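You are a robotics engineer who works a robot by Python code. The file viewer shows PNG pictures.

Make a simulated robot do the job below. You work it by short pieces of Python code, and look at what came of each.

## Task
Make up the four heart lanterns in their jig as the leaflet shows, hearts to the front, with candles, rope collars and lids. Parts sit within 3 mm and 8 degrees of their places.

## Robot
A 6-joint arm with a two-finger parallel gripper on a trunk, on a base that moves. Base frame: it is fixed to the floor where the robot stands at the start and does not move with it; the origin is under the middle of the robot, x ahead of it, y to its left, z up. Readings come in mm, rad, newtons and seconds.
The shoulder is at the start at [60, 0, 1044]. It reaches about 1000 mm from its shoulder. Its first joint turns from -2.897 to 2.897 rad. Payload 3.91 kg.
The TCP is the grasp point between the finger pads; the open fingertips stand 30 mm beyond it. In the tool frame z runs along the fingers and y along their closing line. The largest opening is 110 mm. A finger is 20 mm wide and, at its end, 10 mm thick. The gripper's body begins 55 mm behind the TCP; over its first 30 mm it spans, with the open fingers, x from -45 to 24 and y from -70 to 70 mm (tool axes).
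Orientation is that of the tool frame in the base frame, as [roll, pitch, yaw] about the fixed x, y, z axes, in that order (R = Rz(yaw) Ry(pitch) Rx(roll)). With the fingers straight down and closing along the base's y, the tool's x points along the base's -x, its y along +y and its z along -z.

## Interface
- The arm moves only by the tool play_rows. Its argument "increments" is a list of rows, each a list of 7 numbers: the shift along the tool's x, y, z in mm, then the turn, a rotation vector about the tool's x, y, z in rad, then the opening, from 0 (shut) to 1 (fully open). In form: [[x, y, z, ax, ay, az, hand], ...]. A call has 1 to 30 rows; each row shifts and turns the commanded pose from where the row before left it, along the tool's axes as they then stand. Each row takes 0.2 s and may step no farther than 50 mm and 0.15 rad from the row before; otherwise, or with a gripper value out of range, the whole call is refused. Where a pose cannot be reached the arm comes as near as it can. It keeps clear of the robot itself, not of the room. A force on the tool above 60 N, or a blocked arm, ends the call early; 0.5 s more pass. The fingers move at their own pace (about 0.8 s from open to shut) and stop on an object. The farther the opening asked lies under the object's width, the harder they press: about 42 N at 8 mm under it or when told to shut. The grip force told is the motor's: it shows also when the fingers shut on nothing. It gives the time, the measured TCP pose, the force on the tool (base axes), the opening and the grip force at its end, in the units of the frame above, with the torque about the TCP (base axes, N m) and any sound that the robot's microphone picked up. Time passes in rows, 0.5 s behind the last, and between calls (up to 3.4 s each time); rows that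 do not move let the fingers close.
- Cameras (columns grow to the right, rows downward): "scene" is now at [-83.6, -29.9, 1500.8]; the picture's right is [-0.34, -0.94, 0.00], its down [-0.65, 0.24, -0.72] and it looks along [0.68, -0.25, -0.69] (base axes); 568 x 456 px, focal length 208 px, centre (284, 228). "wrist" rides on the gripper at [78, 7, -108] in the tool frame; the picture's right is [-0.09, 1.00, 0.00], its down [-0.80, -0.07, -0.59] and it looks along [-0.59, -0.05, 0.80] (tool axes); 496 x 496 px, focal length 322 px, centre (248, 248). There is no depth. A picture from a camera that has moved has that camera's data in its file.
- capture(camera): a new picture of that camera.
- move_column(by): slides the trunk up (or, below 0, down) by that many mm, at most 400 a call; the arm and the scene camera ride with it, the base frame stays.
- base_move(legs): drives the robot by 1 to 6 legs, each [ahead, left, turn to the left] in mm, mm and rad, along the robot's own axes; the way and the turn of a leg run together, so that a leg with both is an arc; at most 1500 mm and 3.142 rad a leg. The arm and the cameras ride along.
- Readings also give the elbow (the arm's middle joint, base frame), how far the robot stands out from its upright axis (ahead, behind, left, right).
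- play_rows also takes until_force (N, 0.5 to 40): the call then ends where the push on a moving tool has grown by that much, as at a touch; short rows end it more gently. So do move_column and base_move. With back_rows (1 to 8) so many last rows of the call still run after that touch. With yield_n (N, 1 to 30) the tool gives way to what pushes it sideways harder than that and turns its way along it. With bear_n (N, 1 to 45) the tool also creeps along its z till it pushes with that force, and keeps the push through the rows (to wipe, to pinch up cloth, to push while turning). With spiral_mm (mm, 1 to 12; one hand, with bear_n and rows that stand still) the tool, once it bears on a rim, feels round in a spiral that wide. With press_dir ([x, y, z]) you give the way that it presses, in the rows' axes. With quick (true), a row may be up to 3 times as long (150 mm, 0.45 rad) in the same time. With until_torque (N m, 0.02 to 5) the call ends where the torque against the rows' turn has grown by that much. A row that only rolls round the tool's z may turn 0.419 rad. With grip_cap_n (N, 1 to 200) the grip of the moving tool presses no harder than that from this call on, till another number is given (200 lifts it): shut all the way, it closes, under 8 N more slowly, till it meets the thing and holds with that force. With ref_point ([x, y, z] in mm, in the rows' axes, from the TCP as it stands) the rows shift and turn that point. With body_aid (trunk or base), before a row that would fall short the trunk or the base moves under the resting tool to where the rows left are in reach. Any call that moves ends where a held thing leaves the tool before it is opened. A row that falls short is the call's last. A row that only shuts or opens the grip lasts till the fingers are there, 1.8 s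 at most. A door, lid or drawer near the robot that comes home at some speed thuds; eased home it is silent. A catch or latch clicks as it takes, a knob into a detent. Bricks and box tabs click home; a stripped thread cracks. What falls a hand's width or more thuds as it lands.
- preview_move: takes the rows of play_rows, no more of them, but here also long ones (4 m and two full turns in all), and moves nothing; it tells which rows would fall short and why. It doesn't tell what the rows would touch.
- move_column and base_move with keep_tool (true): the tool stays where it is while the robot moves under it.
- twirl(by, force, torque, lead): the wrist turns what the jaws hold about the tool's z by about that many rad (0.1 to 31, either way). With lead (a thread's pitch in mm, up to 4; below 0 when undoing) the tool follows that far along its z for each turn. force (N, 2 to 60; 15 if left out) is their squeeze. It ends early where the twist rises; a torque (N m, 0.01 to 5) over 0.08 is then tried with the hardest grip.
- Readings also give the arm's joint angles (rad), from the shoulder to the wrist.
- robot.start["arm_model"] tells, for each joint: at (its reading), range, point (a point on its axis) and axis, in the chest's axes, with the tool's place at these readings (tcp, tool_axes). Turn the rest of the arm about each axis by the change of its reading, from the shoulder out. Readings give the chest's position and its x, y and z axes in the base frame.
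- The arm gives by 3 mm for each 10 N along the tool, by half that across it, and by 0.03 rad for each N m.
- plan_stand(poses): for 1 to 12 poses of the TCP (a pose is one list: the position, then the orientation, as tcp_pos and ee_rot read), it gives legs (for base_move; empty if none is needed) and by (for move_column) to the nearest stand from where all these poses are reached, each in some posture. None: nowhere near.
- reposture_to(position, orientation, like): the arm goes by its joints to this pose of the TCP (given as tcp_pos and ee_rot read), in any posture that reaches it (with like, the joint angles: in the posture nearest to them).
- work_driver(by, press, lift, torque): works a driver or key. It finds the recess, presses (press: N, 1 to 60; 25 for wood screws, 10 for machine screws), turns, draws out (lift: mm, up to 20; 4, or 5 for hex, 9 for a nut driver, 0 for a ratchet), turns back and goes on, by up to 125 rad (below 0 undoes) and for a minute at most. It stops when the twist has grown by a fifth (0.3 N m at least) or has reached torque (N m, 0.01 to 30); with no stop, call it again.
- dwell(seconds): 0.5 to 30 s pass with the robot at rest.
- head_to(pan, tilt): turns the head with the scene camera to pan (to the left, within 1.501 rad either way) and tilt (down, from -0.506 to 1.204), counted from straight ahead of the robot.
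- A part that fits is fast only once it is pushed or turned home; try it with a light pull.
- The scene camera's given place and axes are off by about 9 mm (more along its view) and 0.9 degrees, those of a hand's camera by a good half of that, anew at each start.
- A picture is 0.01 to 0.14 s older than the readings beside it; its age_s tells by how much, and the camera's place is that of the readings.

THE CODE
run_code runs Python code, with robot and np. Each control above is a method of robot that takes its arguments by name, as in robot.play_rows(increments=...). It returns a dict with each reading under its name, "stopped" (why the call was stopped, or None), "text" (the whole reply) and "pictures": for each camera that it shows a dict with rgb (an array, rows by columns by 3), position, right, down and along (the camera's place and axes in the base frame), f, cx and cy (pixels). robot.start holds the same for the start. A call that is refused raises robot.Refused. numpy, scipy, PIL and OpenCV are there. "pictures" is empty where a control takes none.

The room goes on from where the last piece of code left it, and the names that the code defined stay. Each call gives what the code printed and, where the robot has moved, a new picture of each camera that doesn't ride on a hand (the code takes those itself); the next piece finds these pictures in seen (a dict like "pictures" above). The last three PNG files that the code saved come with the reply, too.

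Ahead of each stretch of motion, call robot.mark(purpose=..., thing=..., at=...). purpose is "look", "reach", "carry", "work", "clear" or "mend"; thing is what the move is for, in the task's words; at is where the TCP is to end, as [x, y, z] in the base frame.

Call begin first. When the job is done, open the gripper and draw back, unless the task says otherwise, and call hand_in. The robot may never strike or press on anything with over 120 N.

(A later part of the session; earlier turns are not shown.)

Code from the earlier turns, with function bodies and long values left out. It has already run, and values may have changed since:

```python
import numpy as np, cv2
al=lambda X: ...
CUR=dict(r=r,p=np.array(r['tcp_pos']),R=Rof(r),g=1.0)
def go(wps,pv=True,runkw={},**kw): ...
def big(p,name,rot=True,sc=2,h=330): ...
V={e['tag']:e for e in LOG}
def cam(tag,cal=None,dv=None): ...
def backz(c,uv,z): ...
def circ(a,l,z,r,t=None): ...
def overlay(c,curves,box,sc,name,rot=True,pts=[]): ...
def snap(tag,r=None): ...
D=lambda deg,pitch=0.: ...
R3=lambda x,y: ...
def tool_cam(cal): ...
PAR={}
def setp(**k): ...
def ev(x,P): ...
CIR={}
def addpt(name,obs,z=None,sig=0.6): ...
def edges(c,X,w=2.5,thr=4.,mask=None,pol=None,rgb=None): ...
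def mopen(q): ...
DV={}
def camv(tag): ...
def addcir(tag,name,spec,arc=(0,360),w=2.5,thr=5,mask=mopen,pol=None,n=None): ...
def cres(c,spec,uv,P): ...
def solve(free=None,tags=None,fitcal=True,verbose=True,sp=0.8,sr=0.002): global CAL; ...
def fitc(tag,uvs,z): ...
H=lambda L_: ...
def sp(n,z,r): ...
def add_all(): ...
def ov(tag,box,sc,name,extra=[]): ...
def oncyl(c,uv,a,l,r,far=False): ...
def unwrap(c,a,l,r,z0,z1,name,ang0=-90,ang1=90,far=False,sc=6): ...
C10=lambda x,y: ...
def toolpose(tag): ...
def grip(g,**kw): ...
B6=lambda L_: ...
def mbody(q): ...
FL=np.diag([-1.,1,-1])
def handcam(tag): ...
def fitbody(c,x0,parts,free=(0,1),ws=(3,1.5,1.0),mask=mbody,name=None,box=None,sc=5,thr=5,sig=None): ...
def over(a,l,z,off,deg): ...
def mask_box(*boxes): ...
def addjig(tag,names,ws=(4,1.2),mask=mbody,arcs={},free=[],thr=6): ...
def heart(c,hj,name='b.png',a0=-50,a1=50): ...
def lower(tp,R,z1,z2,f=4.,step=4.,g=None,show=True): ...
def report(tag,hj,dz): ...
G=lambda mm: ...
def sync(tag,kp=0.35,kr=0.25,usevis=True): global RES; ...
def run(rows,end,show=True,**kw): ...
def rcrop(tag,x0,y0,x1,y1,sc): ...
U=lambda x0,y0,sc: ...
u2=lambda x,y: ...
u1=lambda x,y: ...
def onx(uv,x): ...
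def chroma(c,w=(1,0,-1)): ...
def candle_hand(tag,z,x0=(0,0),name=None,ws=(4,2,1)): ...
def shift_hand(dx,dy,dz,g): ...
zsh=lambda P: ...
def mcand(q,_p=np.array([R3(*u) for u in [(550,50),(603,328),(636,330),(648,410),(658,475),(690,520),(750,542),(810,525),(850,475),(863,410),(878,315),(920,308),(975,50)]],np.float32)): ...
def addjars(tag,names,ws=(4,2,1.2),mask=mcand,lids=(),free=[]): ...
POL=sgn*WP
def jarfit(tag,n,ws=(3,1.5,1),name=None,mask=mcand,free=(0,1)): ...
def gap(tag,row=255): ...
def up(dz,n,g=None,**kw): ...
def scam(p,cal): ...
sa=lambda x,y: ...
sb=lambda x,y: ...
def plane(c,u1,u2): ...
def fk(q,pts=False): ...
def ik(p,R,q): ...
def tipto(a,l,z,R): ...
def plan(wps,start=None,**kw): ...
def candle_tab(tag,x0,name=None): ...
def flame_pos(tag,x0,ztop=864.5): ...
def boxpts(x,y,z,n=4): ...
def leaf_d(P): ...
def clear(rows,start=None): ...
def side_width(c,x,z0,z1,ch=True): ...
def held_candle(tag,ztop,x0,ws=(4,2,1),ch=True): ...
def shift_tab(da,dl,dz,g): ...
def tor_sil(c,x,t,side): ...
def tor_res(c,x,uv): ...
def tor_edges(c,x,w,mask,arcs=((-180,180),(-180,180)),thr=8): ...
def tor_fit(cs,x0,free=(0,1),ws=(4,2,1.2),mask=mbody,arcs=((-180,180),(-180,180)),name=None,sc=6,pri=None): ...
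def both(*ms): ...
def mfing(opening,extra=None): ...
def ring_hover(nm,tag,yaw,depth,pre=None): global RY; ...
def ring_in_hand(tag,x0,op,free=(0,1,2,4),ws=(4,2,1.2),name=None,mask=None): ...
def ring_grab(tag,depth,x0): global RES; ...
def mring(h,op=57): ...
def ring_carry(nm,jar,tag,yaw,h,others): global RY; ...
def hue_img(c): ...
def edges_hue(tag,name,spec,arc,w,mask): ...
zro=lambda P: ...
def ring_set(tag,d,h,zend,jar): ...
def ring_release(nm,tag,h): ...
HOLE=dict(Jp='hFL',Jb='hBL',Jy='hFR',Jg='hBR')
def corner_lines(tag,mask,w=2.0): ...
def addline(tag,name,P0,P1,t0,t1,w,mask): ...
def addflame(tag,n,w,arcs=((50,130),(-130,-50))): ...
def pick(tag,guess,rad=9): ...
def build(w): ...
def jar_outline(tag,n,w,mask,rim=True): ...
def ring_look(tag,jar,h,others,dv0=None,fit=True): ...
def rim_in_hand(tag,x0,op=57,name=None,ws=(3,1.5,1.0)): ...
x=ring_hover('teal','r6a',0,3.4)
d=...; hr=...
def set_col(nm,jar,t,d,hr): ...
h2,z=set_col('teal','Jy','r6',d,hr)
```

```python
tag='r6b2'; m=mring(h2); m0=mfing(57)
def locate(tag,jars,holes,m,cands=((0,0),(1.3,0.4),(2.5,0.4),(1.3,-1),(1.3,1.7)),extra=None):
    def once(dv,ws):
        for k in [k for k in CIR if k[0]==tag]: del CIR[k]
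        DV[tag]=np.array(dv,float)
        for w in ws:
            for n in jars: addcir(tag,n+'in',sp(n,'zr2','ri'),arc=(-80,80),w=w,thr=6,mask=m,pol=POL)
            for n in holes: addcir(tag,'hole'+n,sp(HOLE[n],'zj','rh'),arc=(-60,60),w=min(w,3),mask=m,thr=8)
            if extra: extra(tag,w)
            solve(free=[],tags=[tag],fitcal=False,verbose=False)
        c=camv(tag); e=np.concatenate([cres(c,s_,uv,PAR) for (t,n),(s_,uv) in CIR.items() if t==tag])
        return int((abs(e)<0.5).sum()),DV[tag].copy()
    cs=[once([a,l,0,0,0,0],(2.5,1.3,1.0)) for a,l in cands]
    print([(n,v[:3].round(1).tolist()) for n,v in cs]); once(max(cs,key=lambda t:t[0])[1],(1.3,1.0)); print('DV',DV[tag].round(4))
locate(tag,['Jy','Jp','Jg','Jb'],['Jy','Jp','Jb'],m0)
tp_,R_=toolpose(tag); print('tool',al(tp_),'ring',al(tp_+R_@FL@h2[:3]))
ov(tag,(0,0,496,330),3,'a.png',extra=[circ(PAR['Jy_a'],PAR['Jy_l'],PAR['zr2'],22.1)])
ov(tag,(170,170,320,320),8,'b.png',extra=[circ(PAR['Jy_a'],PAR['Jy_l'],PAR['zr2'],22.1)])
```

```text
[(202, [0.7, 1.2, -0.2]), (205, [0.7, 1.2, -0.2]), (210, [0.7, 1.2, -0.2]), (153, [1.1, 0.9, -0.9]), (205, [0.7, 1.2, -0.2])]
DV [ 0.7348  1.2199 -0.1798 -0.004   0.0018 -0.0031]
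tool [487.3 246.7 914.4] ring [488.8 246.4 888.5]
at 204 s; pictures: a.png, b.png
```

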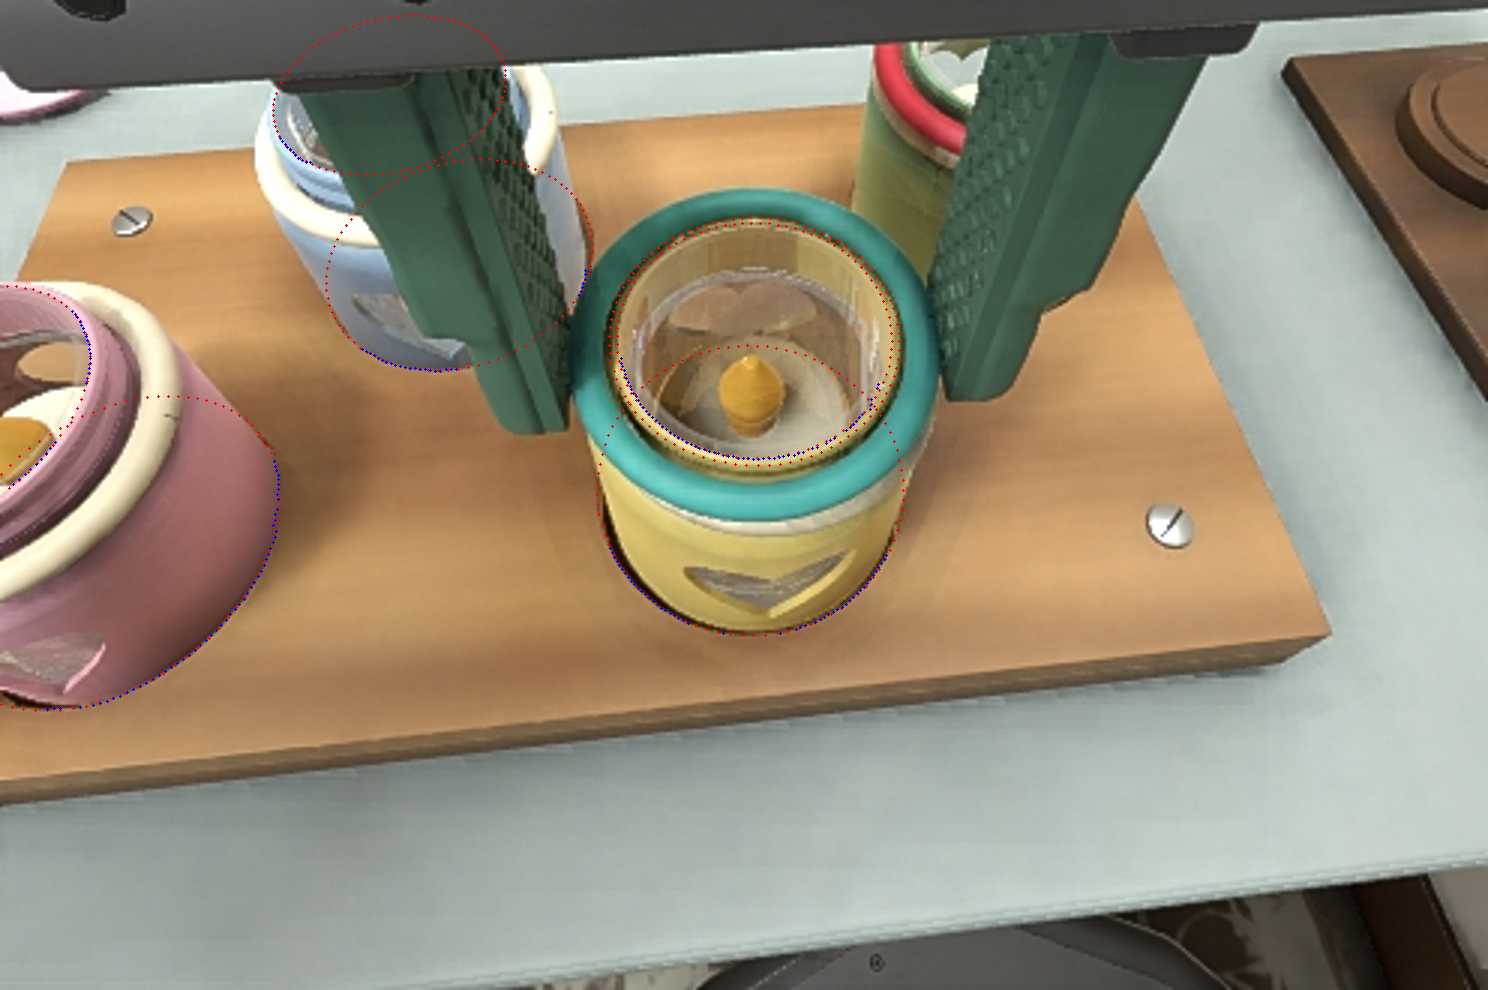

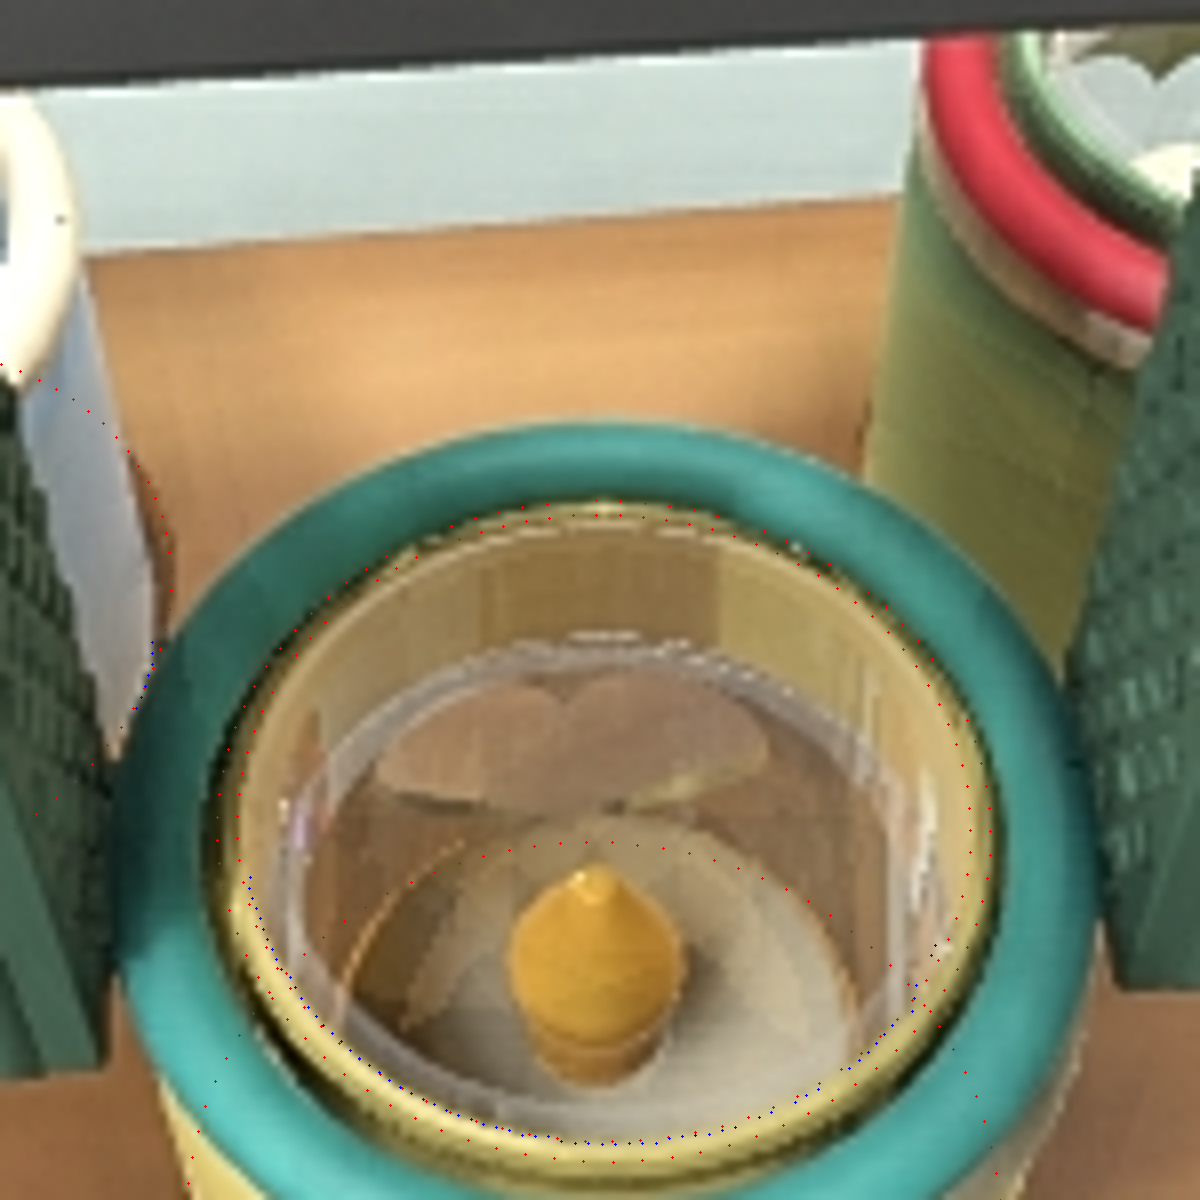

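```python
def col_after(nm,jar,t,h2,jars,holes):
    ring_release(nm,t+'c',h2); tag=t+'c'
    locate(tag,jars,holes,mfing(70),cands=(DV[t+'b2'][:2],(0,0),(1.3,0.4),(-1,0),(0.5,-1.2),(0.5,1.7)))
    g=tor_fit(camv(tag),(PAR[jar+'_a'],PAR[jar+'_l'],885.8,26,2.75,0,0),free=(0,1,2,5,6),mask=mfing(70),ws=(3,1.5,1.2),arcs=((-180,180),(-60,60)),name='c.png')
    print(' released: ring',g[0][:3].round(1),'off',(g[0][:2]-[PAR[jar+'_a'],PAR[jar+'_l']]).round(1),'tilt',g[0][5:7].round(3),g[1:]); big(V[tag]['p'],'a.png',sc=3)
col_after('teal','Jy','r6',h2,['Jy','Jp','Jg','Jb'],['Jy','Jp','Jb'])
```

```text
n 1 t 205.2 tcp(al) [486.7 246.6 914.4] err [-0.7  0.2 -0.1] [-0.0044 -0.0017 -0.0036] F [-0.5, 0.7, 0.3] open 69.6 gf 0.0 stop  []
 after release [  2.43  -0.72 -29.76  26.     2.77] (102, 0.25)
sync [-0.9 -0.1 -0.5] [-0.0045 -0.0017 -0.0027]
[(182, [0.2, 1.0, 0.4]), (180, [0.1, 1.0, 0.5]), (182, [0.2, 1.0, 0.4]), (177, [0.1, 0.9, 0.5]), (78, [0.9, -1.2, -0.5]), (137, [1.0, 1.4, -1.0])]
DV [ 0.1627  0.9873  0.4453 -0.0018  0.002  -0.0018]
 released: ring [488.8 246.3 884.9] off [-0.1 -0.1] tilt [0.03  0.002] (155, 0.13)
at 205 s; pictures: scene, c.png, a.png
```

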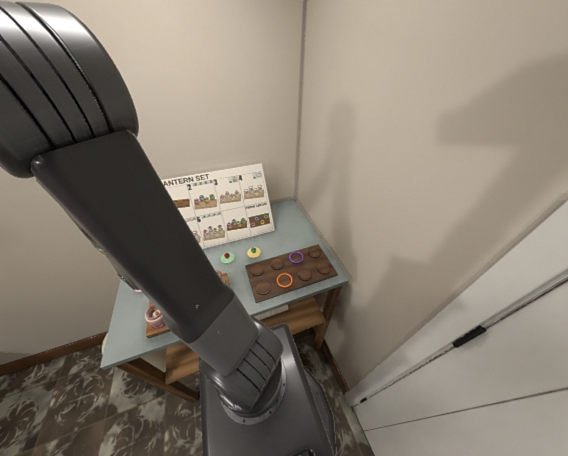

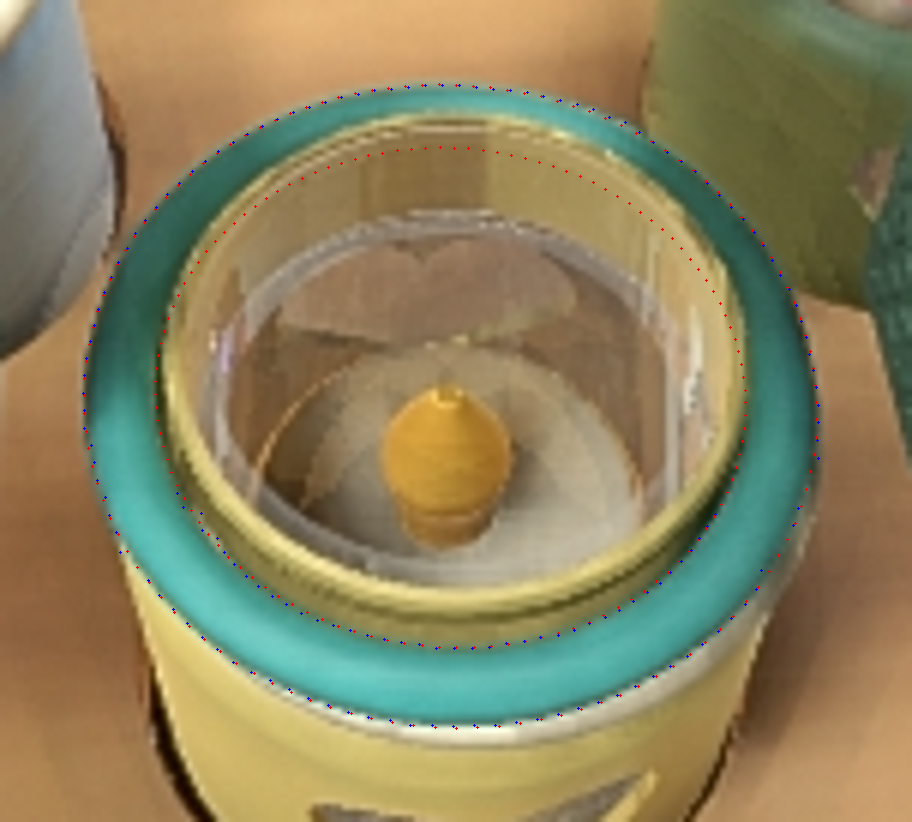

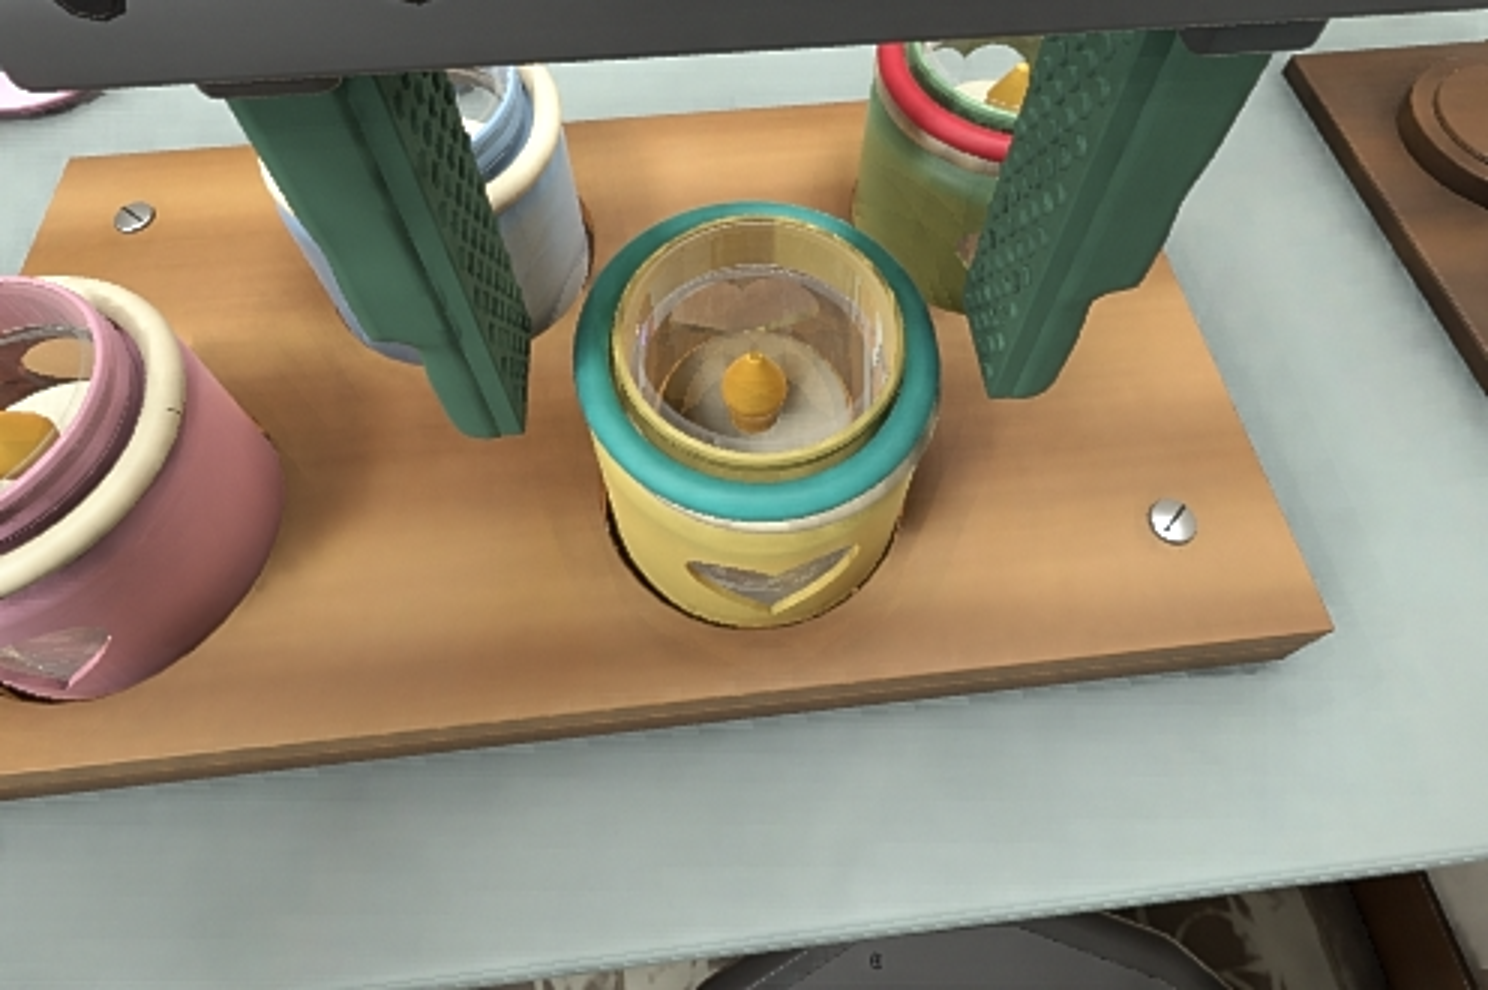

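```python
x=ring_hover('or','r7a',0,3.0)
```

```text
{'right': (157, 'body', [488.0, -45.0, 892.0]), 'back': (402, 'arm', [488.0, -45.0, 883.0]), 'leaflet': (230, 'fing', [488.0, -45.0, 883.0])} q [ 0.38  0.57  0.    2.12 -0.    0.45 -0.38]
n 11 t 208.0 tcp(al) [487.7 -44.8 882.1] err [-0.6  0.1 -0.6] [-0.0025 -0.0023 -0.0036] F [-0.6, 0.5, 0.2] open 69.6 gf 0.1 stop  []
ring [489.1 -44.  835.7] (240, 0.26) z free [489.3 -44.  835.2] tool [487.9 -44.6 881.4]
at 208 s; pictures: scene, b.png, a.png
```

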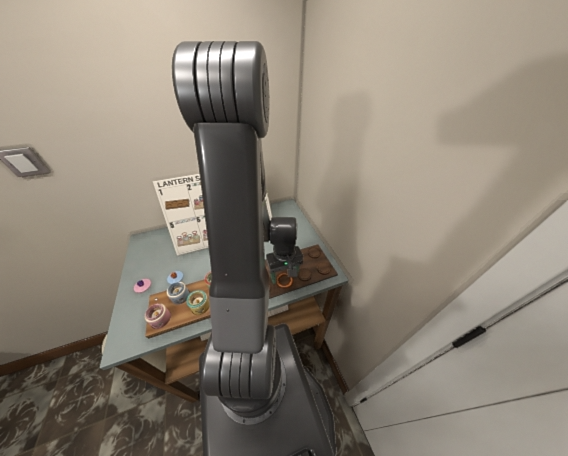

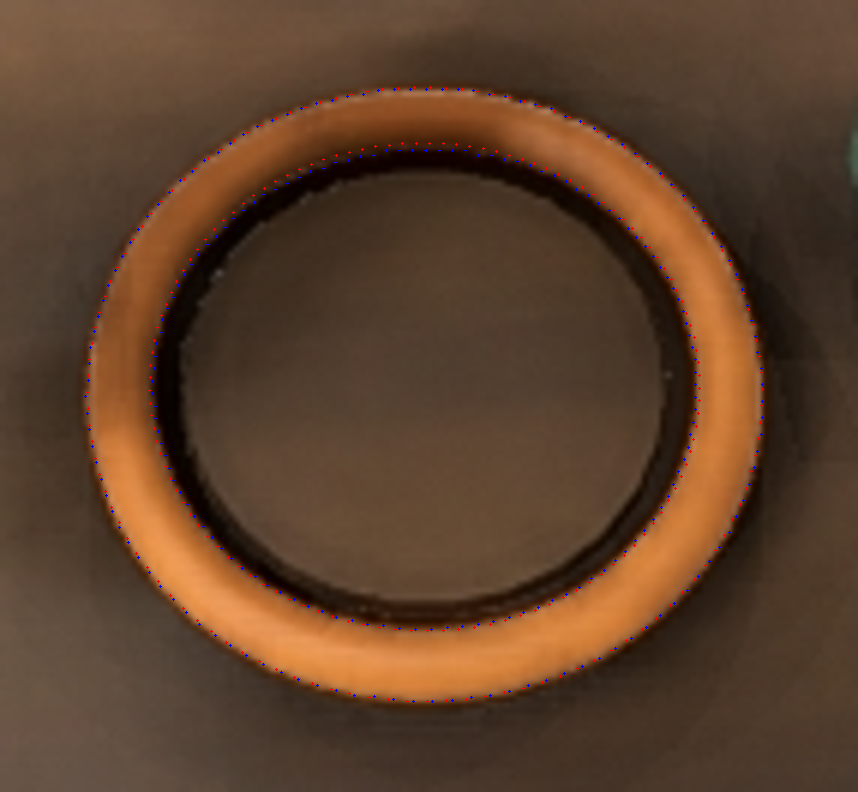

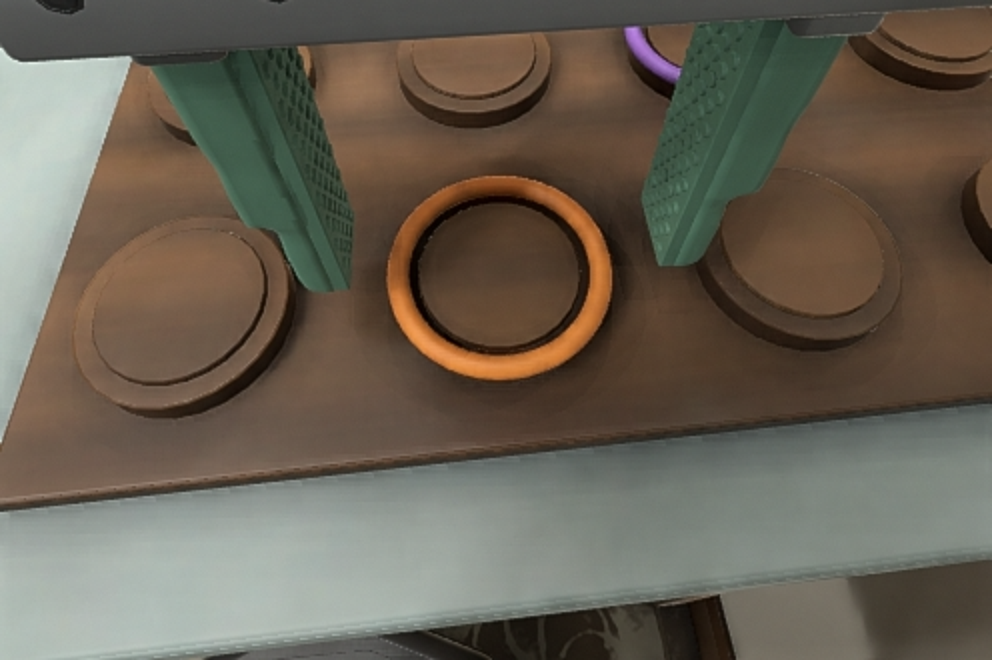

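```python
hr=ring_grab('r7a',3.2,x)
if CUR['g']==0: hr,d=ring_carry('orange','Jb','r7b',0,hr,['Jg','Jy','Jp'])
```

```text
ring in hand [  1.3     0.649 -46.328  26.      2.77 ] (240, 0.12)
sync [-0.6  0.2 -0.9] [-0.0024 -0.0013 -0.003 ]
n 3 t 209.1 tcp(al) [489.7 -44.9 864.9] err [ 0.3 -0.7  2.4] [-0.0025 -0.0023 -0.0036] F [-0.8, 0.1, -0.7] open 69.6 gf 0.0 stop  []
 ring in hand [ -0.159   1.128 -28.189  26.      2.773] (236, 0.13)
NOT GRIPPED
at 209 s; pictures: scene, a.png
```

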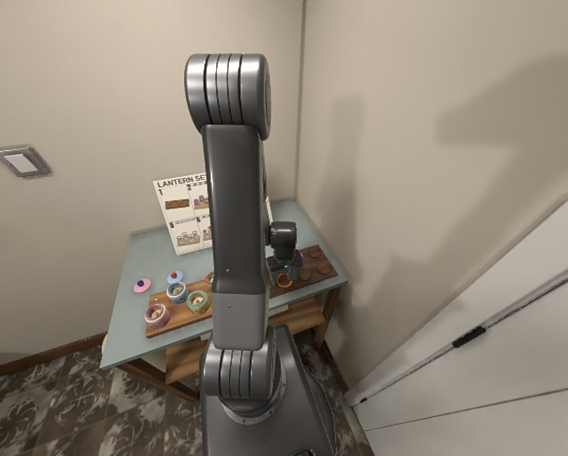

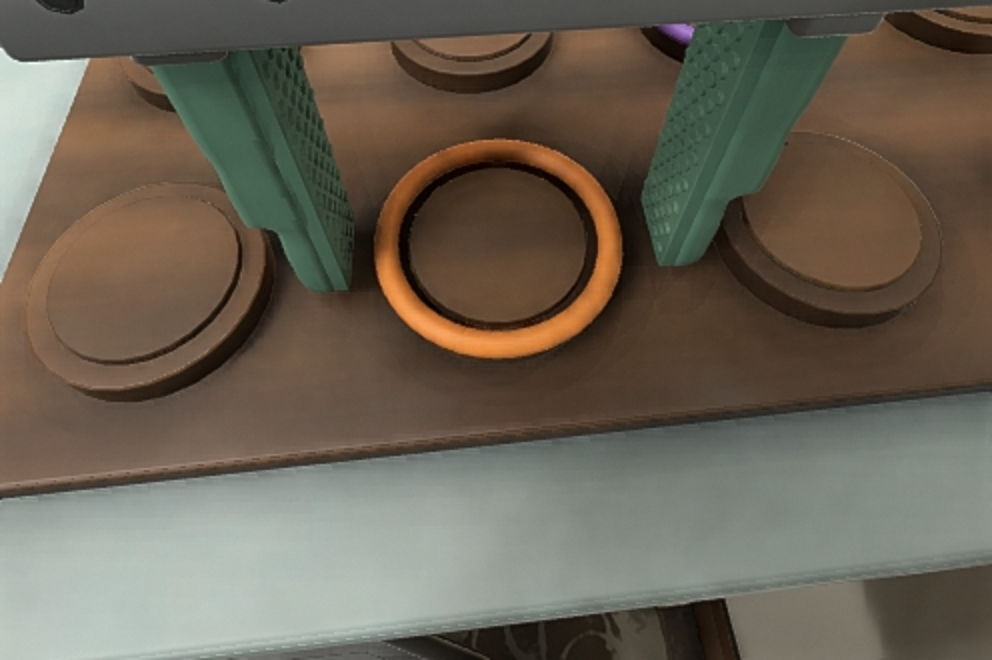

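```python
row,end=shift_tab(0,0.6,-1.2,0.0)
r=run([row,[0,0,0,0,0,0,0.0]],end,grip_cap_n=10); snap('r7a3')
hr=ring_in_hand('r7a3',(0,0,-27,26.0,2.85),57,name='b.png'); big(V['r7a3']['p'],'a.png',sc=2)
if 54<r['opening']<58 and hr[2]>-28: hr,d=ring_carry('orange','Jb','r7b',0,hr,['Jg','Jy','Jp'])
```

```text
n 2 t 210.6 tcp(al) [489.4 -43.9 862.4] err [ 0.1 -0.3  1.1] [ 0.0018  0.0004 -0.0026] F [-0.4, 0.6, -0.9] open 56.5 gf 7.8 stop  []
 ring in hand [  0.675  -0.084 -26.031  26.      2.767] (208, 0.15)
sync [-0.7 -1.2  0.8] [ 0.0011  0.0001 -0.0027]
{'right': (158, 'body', [489.0, -44.0, 877.0]), 'back': (366, 'arm', [546.0, 308.0, 944.0]), 'leaflet': (209, 'fing', [546.0, 309.0, 935.0])} q [-0.7   0.49  0.    1.94 -0.    0.71  0.7 ]
n 13 t 213.7 tcp(al) [547.2 308.5 935.4] err [ 1.2 -0.2  0.7] [-0.0018 -0.0004 -0.0026] F [-0.3, -0.1, -0.1] open 56.5 gf 8.2 stop  []
 ring in hand [ 6.4600e-01 -3.0000e-02 -2.5731e+01  2.6000e+01  2.7670e+00 -2.0000e-03
  1.1000e-02] (208, 0.25)
[(242, [1.5, 0.5, -1.3]), (242, [1.5, 0.5, -1.3]), (245, [1.3, 0.6, -1.0]), (76, [-0.9, -0.6, 0.6]), (104, [-0.6, -1.0, 2.0]), (243, [1.5, 0.5, -1.3]), (66, [-0.9, 1.6, 0.2]), (138, [1.1, -0.1, -1.1]), (75, [-1.0, -0.8, 0.8])]
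 DV [ 1.4599e+00  5.1420e-01 -1.2926e+00 -1.5000e-03  1.4000e-03  2.0000e-03]
 ring [547.  308.6 908.8] jar [546.3 308.9] (82, 0.22) was [546.6 308.6] tilt [-0.4 -4.5]
 shift [-0.54  0.14]
at 214 s; pictures: scene, b.png, a.png
```

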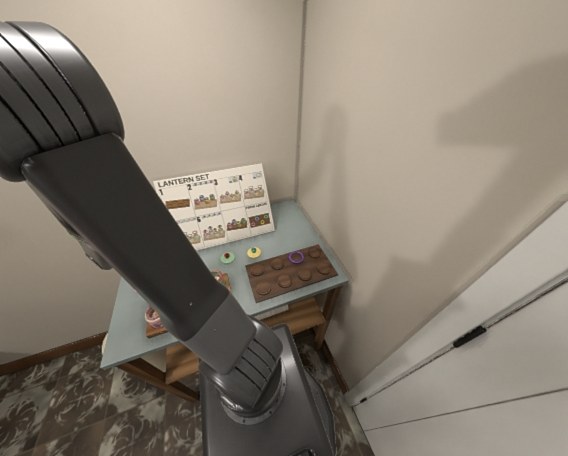

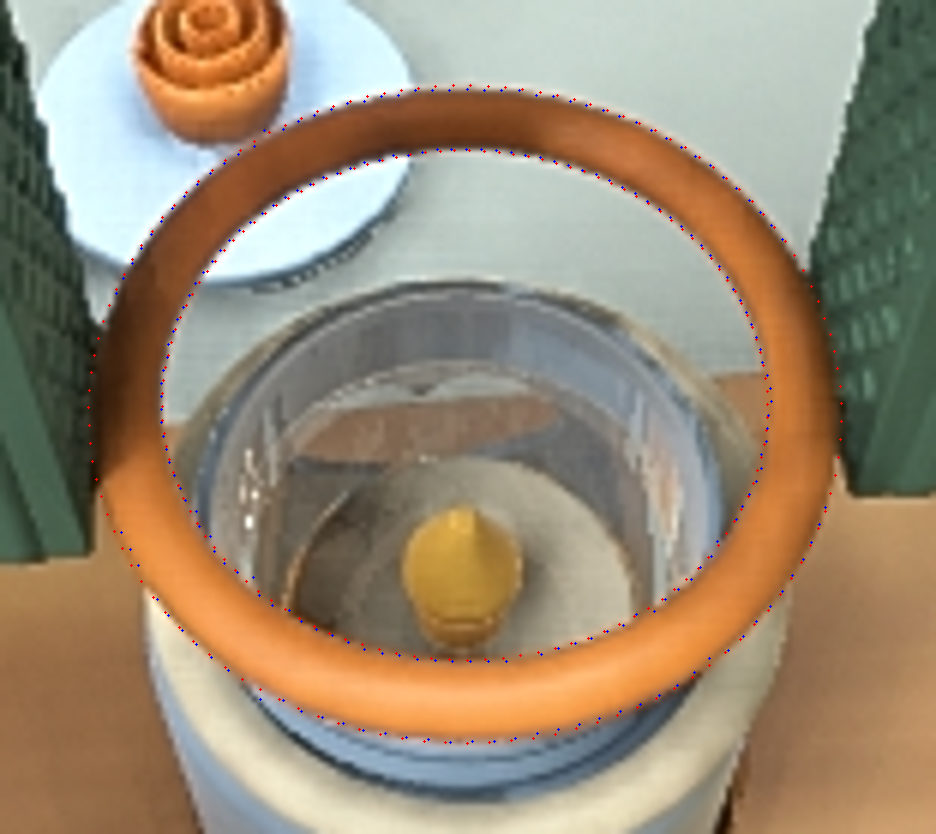

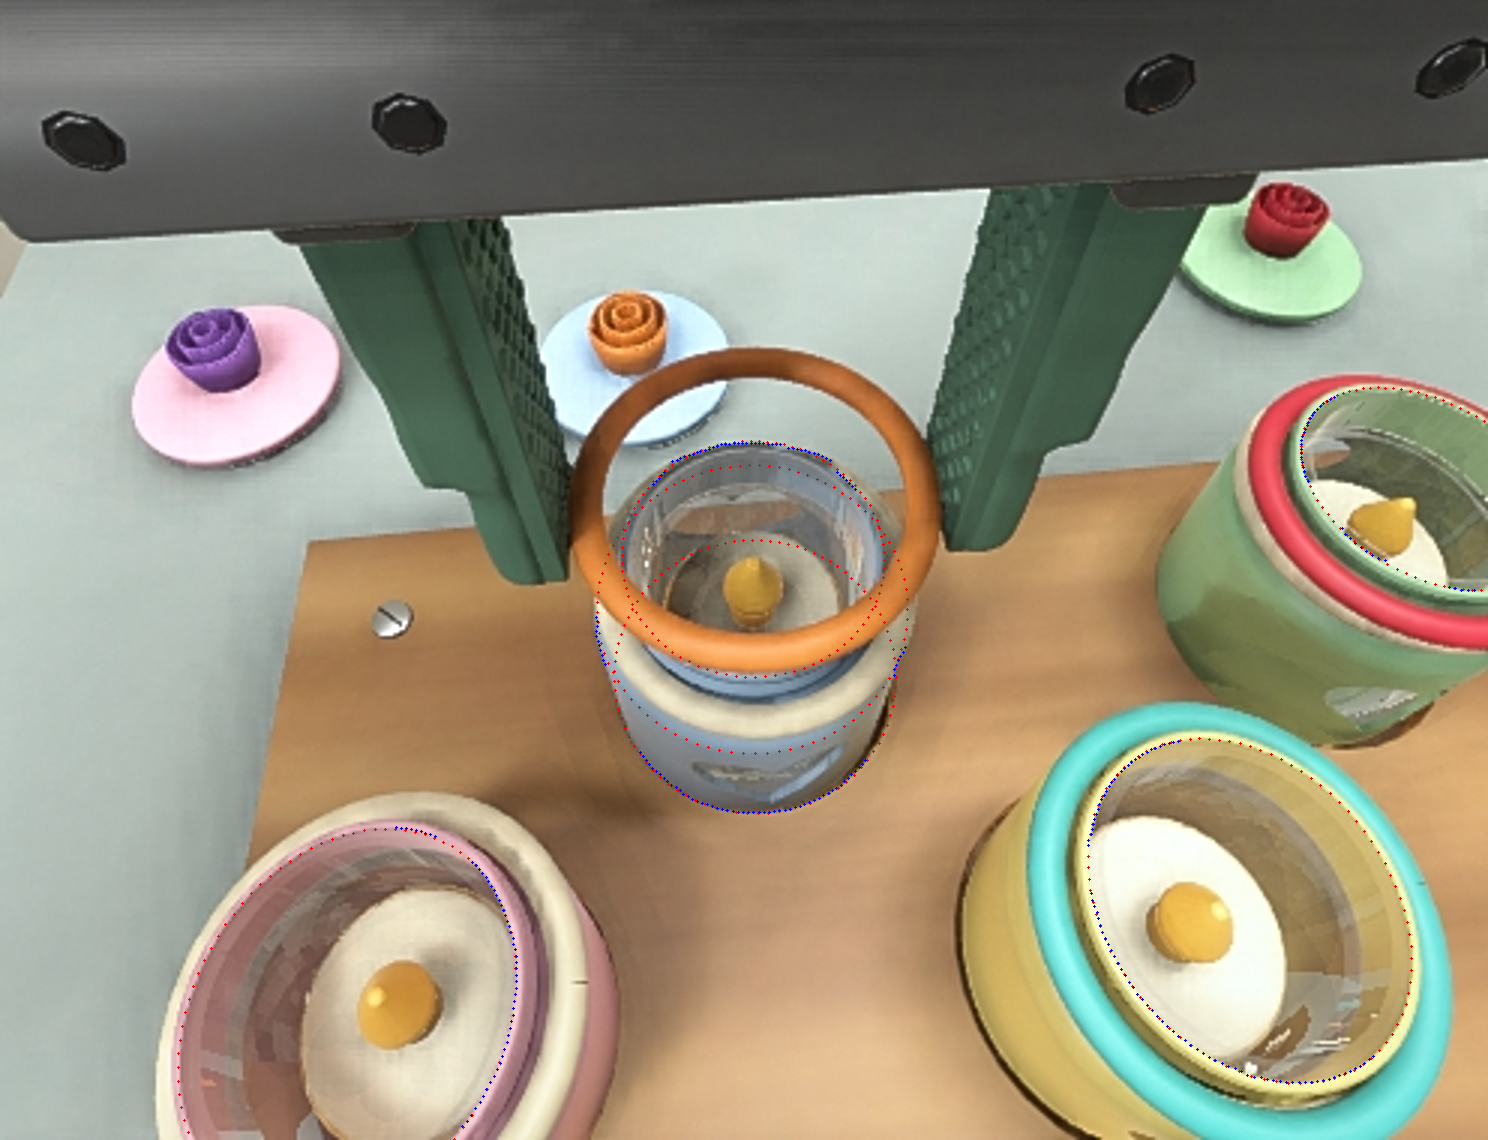

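```python
def set_col(nm,jar,t,d,hr,jars,holes):
    h2,z=ring_set(t+'b',d,hr,878,jar); tag=t+'b2'
    locate(tag,jars,holes,mfing(57),cands=(DV[t+'b'][:2],(0,0),(1.3,0.4),(-1,0),(0.5,-1.2),(0.5,1.7)))
    tp_,R_=toolpose(tag); X=al(tp_+R_@FL@h2[:3]); off=X[:2]-[PAR[jar+'_a'],PAR[jar+'_l']]; print(' ring',X,'off',off.round(1))
    if X[2]<889.3 and np.hypot(*off)<1.6: col_after(nm,jar,t,h2,jars,holes)
    else: print('NOT RELEASED')
    return h2,z
h2,z=set_col('orange','Jb','r7',d,hr,['Jb','Jy','Jp','Jg'],['Jb','Jy','Jg'])
```

```text
sync [ 0.4  0.  -0.2] [-0.0042  0.0018 -0.0013]
n 9 t 215.8 tcp(al) [544.7 308.9 914.4] err [-1.   0.  10.7] [-0.0018 -0.0004 -0.0026] F [-0.1, -1.0, 0.8] open 56.9 gf 7.8 stop stopped in row 8: the force on the tool changed by as much as was asked; the commanded pos []
 ring in hand [  1.4     0.    -27.49   26.      2.767   0.034  -0.124] (191, 0.24)
 ring z 886.9
[(282, [0.2, 0.8, -0.5]), (292, [0.2, 0.8, -0.4]), (291, [0.2, 0.8, -0.4]), (293, [0.2, 0.8, -0.4]), (156, [0.6, 0.1, -1.8]), (275, [0.2, 0.8, -0.4])]
DV [ 0.1601  0.7944 -0.4436 -0.0057  0.0033 -0.0008]
 ring [546.9 309.3 886.4] off [0.3 0.7]
n 1 t 216.5 tcp(al) [544.4 307.4 915.1] err [-1.2 -1.4  0.7] [-0.0018 -0.0004 -0.0026] F [0.0, 0.7, 0.7] open 69.7 gf 0.1 stop  []
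 after release [  2.34  -0.6  -31.79  26.     2.77] (101, 0.2)
sync [-1.2 -0.6  1.3] [-0.0024  0.0005 -0.0026]
[(315, [1.3, 0.4, -1.9]), (320, [1.3, 0.4, -1.9]), (316, [1.3, 0.4, -1.9]), (174, [-0.6, -0.5, 0.8]), (124, [0.0, -1.2, 3.0]), (121, [-0.1, 2.4, 0.0])]
DV [ 1.3370e+00  4.3240e-01 -1.9022e+00 -5.8000e-03  3.4000e-03  6.0000e-04]
 released: ring [547.4 308.8 884.2] off [0.8 0.2] tilt [0.024 0.01 ] (155, 0.16)
at 216 s; pictures: scene, b.png, c.png, a.png
```

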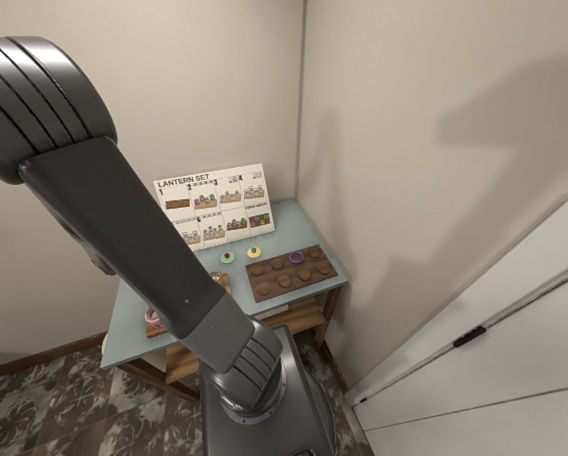

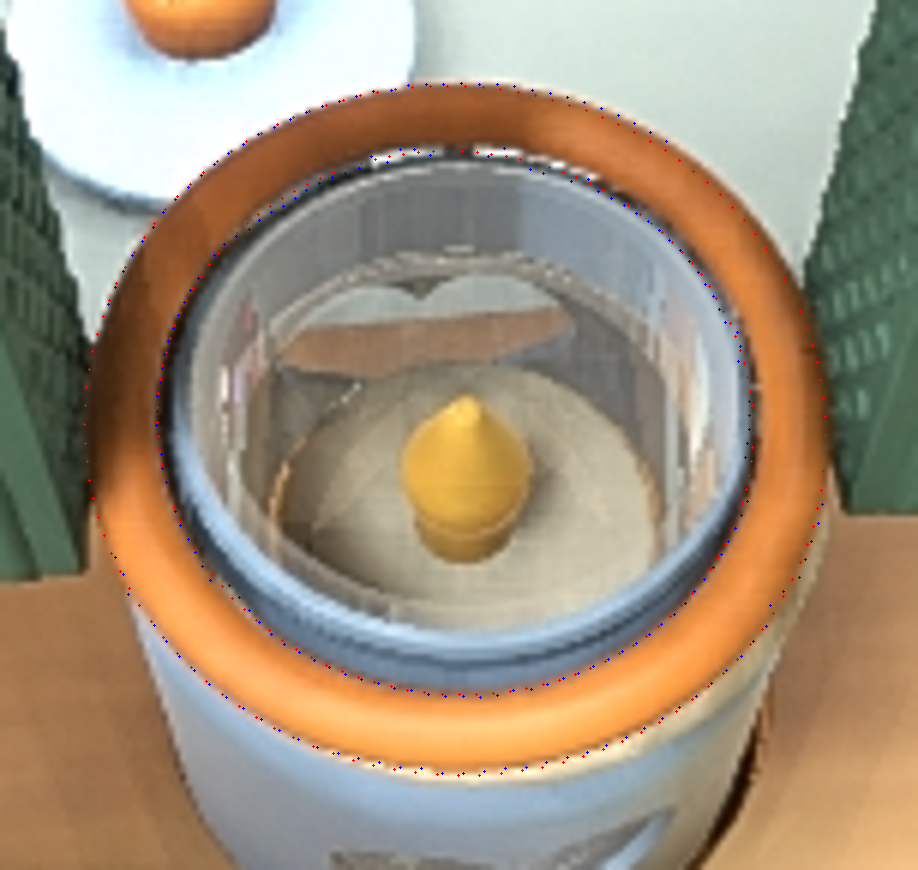

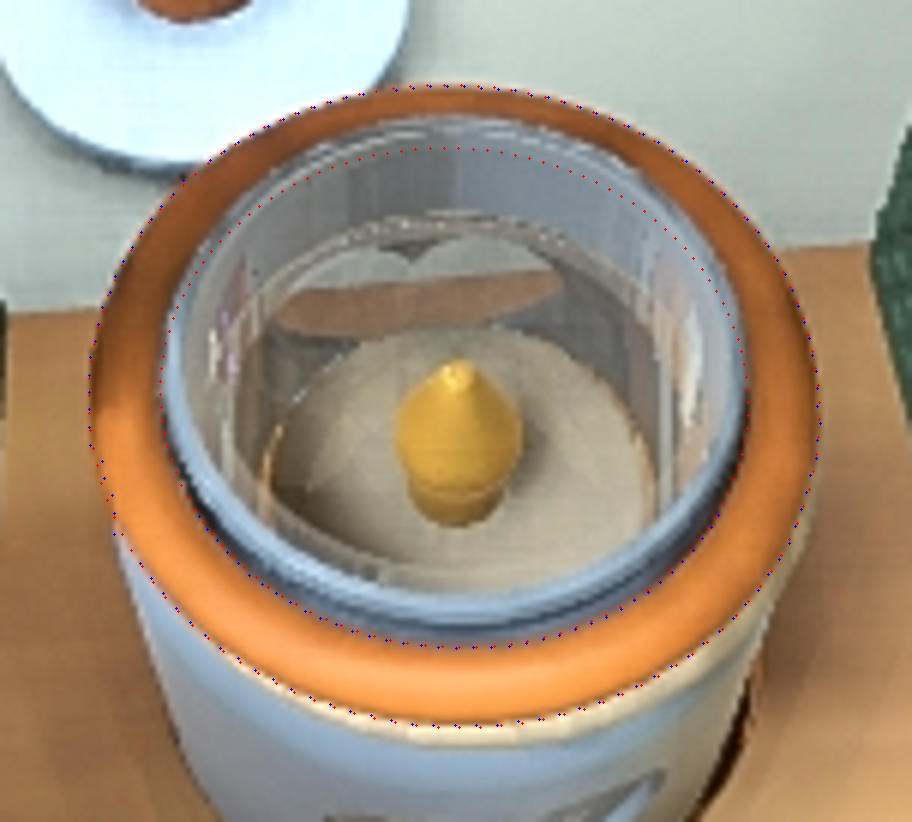

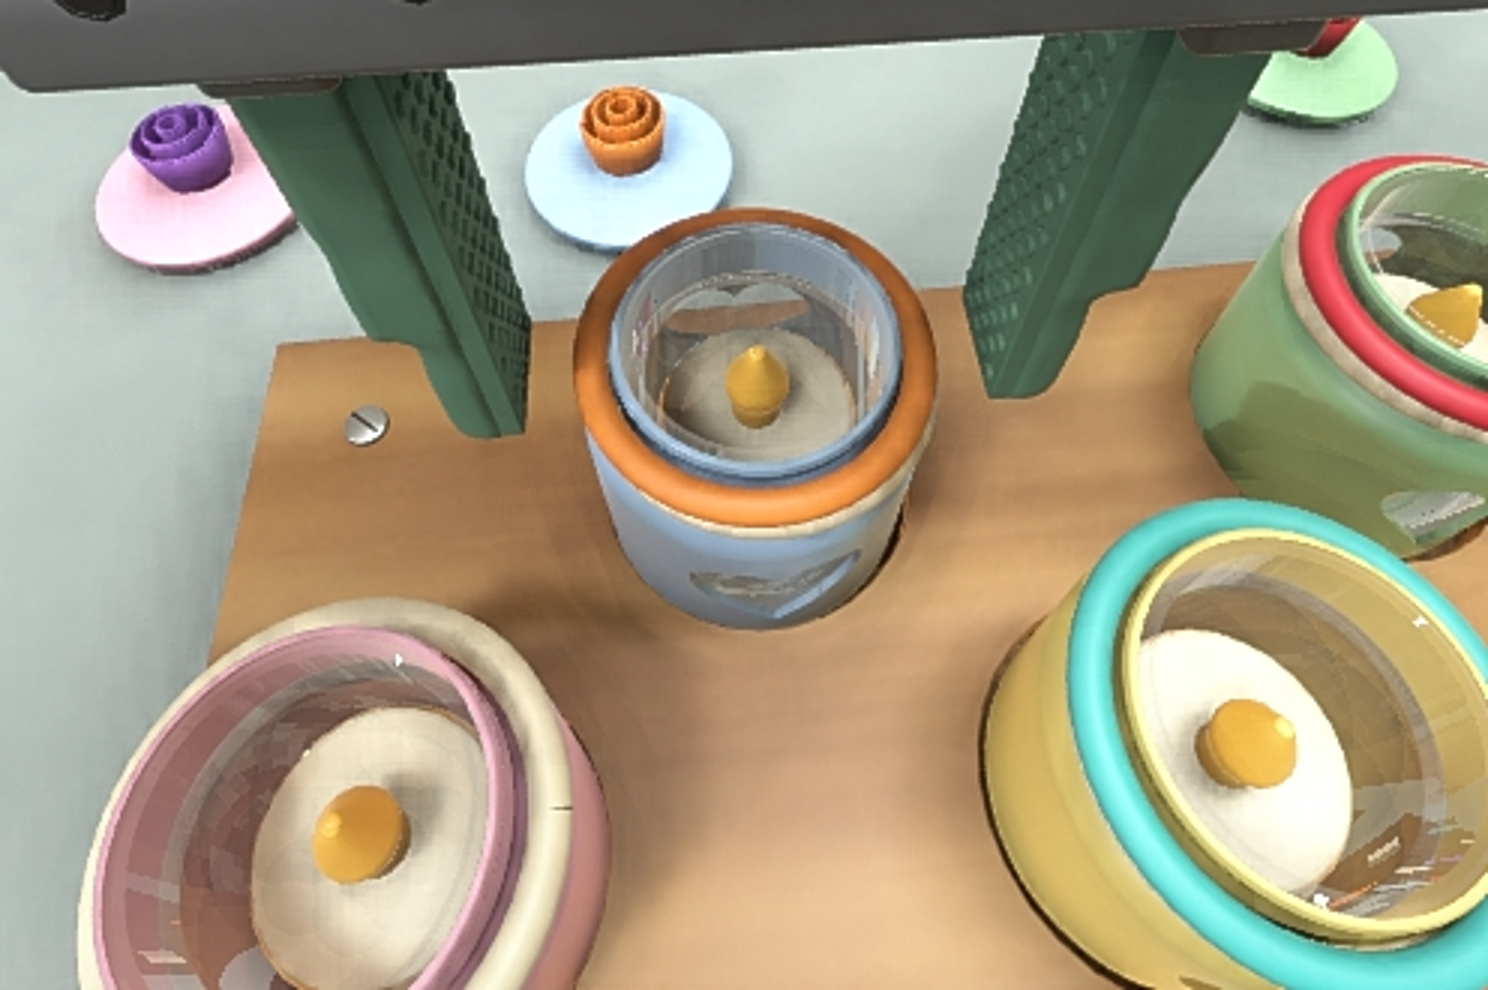

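```python
x=ring_hover('pur','r8a',0,3.3)
```

```text
{'right': (78, 'body', [572.0, -124.0, 893.0]), 'back': (319, 'arm', [572.0, -124.0, 882.0]), 'leaflet': (158, 'fing', [572.0, -124.0, 882.0])} q [ 0.48  0.7   0.    1.79 -0.    0.65 -0.48]
n 14 t 220.3 tcp(al) [ 571.8 -124.5  882.7] err [-0.6 -0.7  0.3] [-0.0018 -0.0004 -0.0026] F [0.0, 0.4, -0.1] open 69.7 gf 0.1 stop  []
ring [ 571.9 -122.5  835.7] (228, 0.19) z free [ 572.1 -122.5  835.1] tool [ 571.3 -124.   881.3]
at 220 s; pictures: scene, b.png, a.png
```

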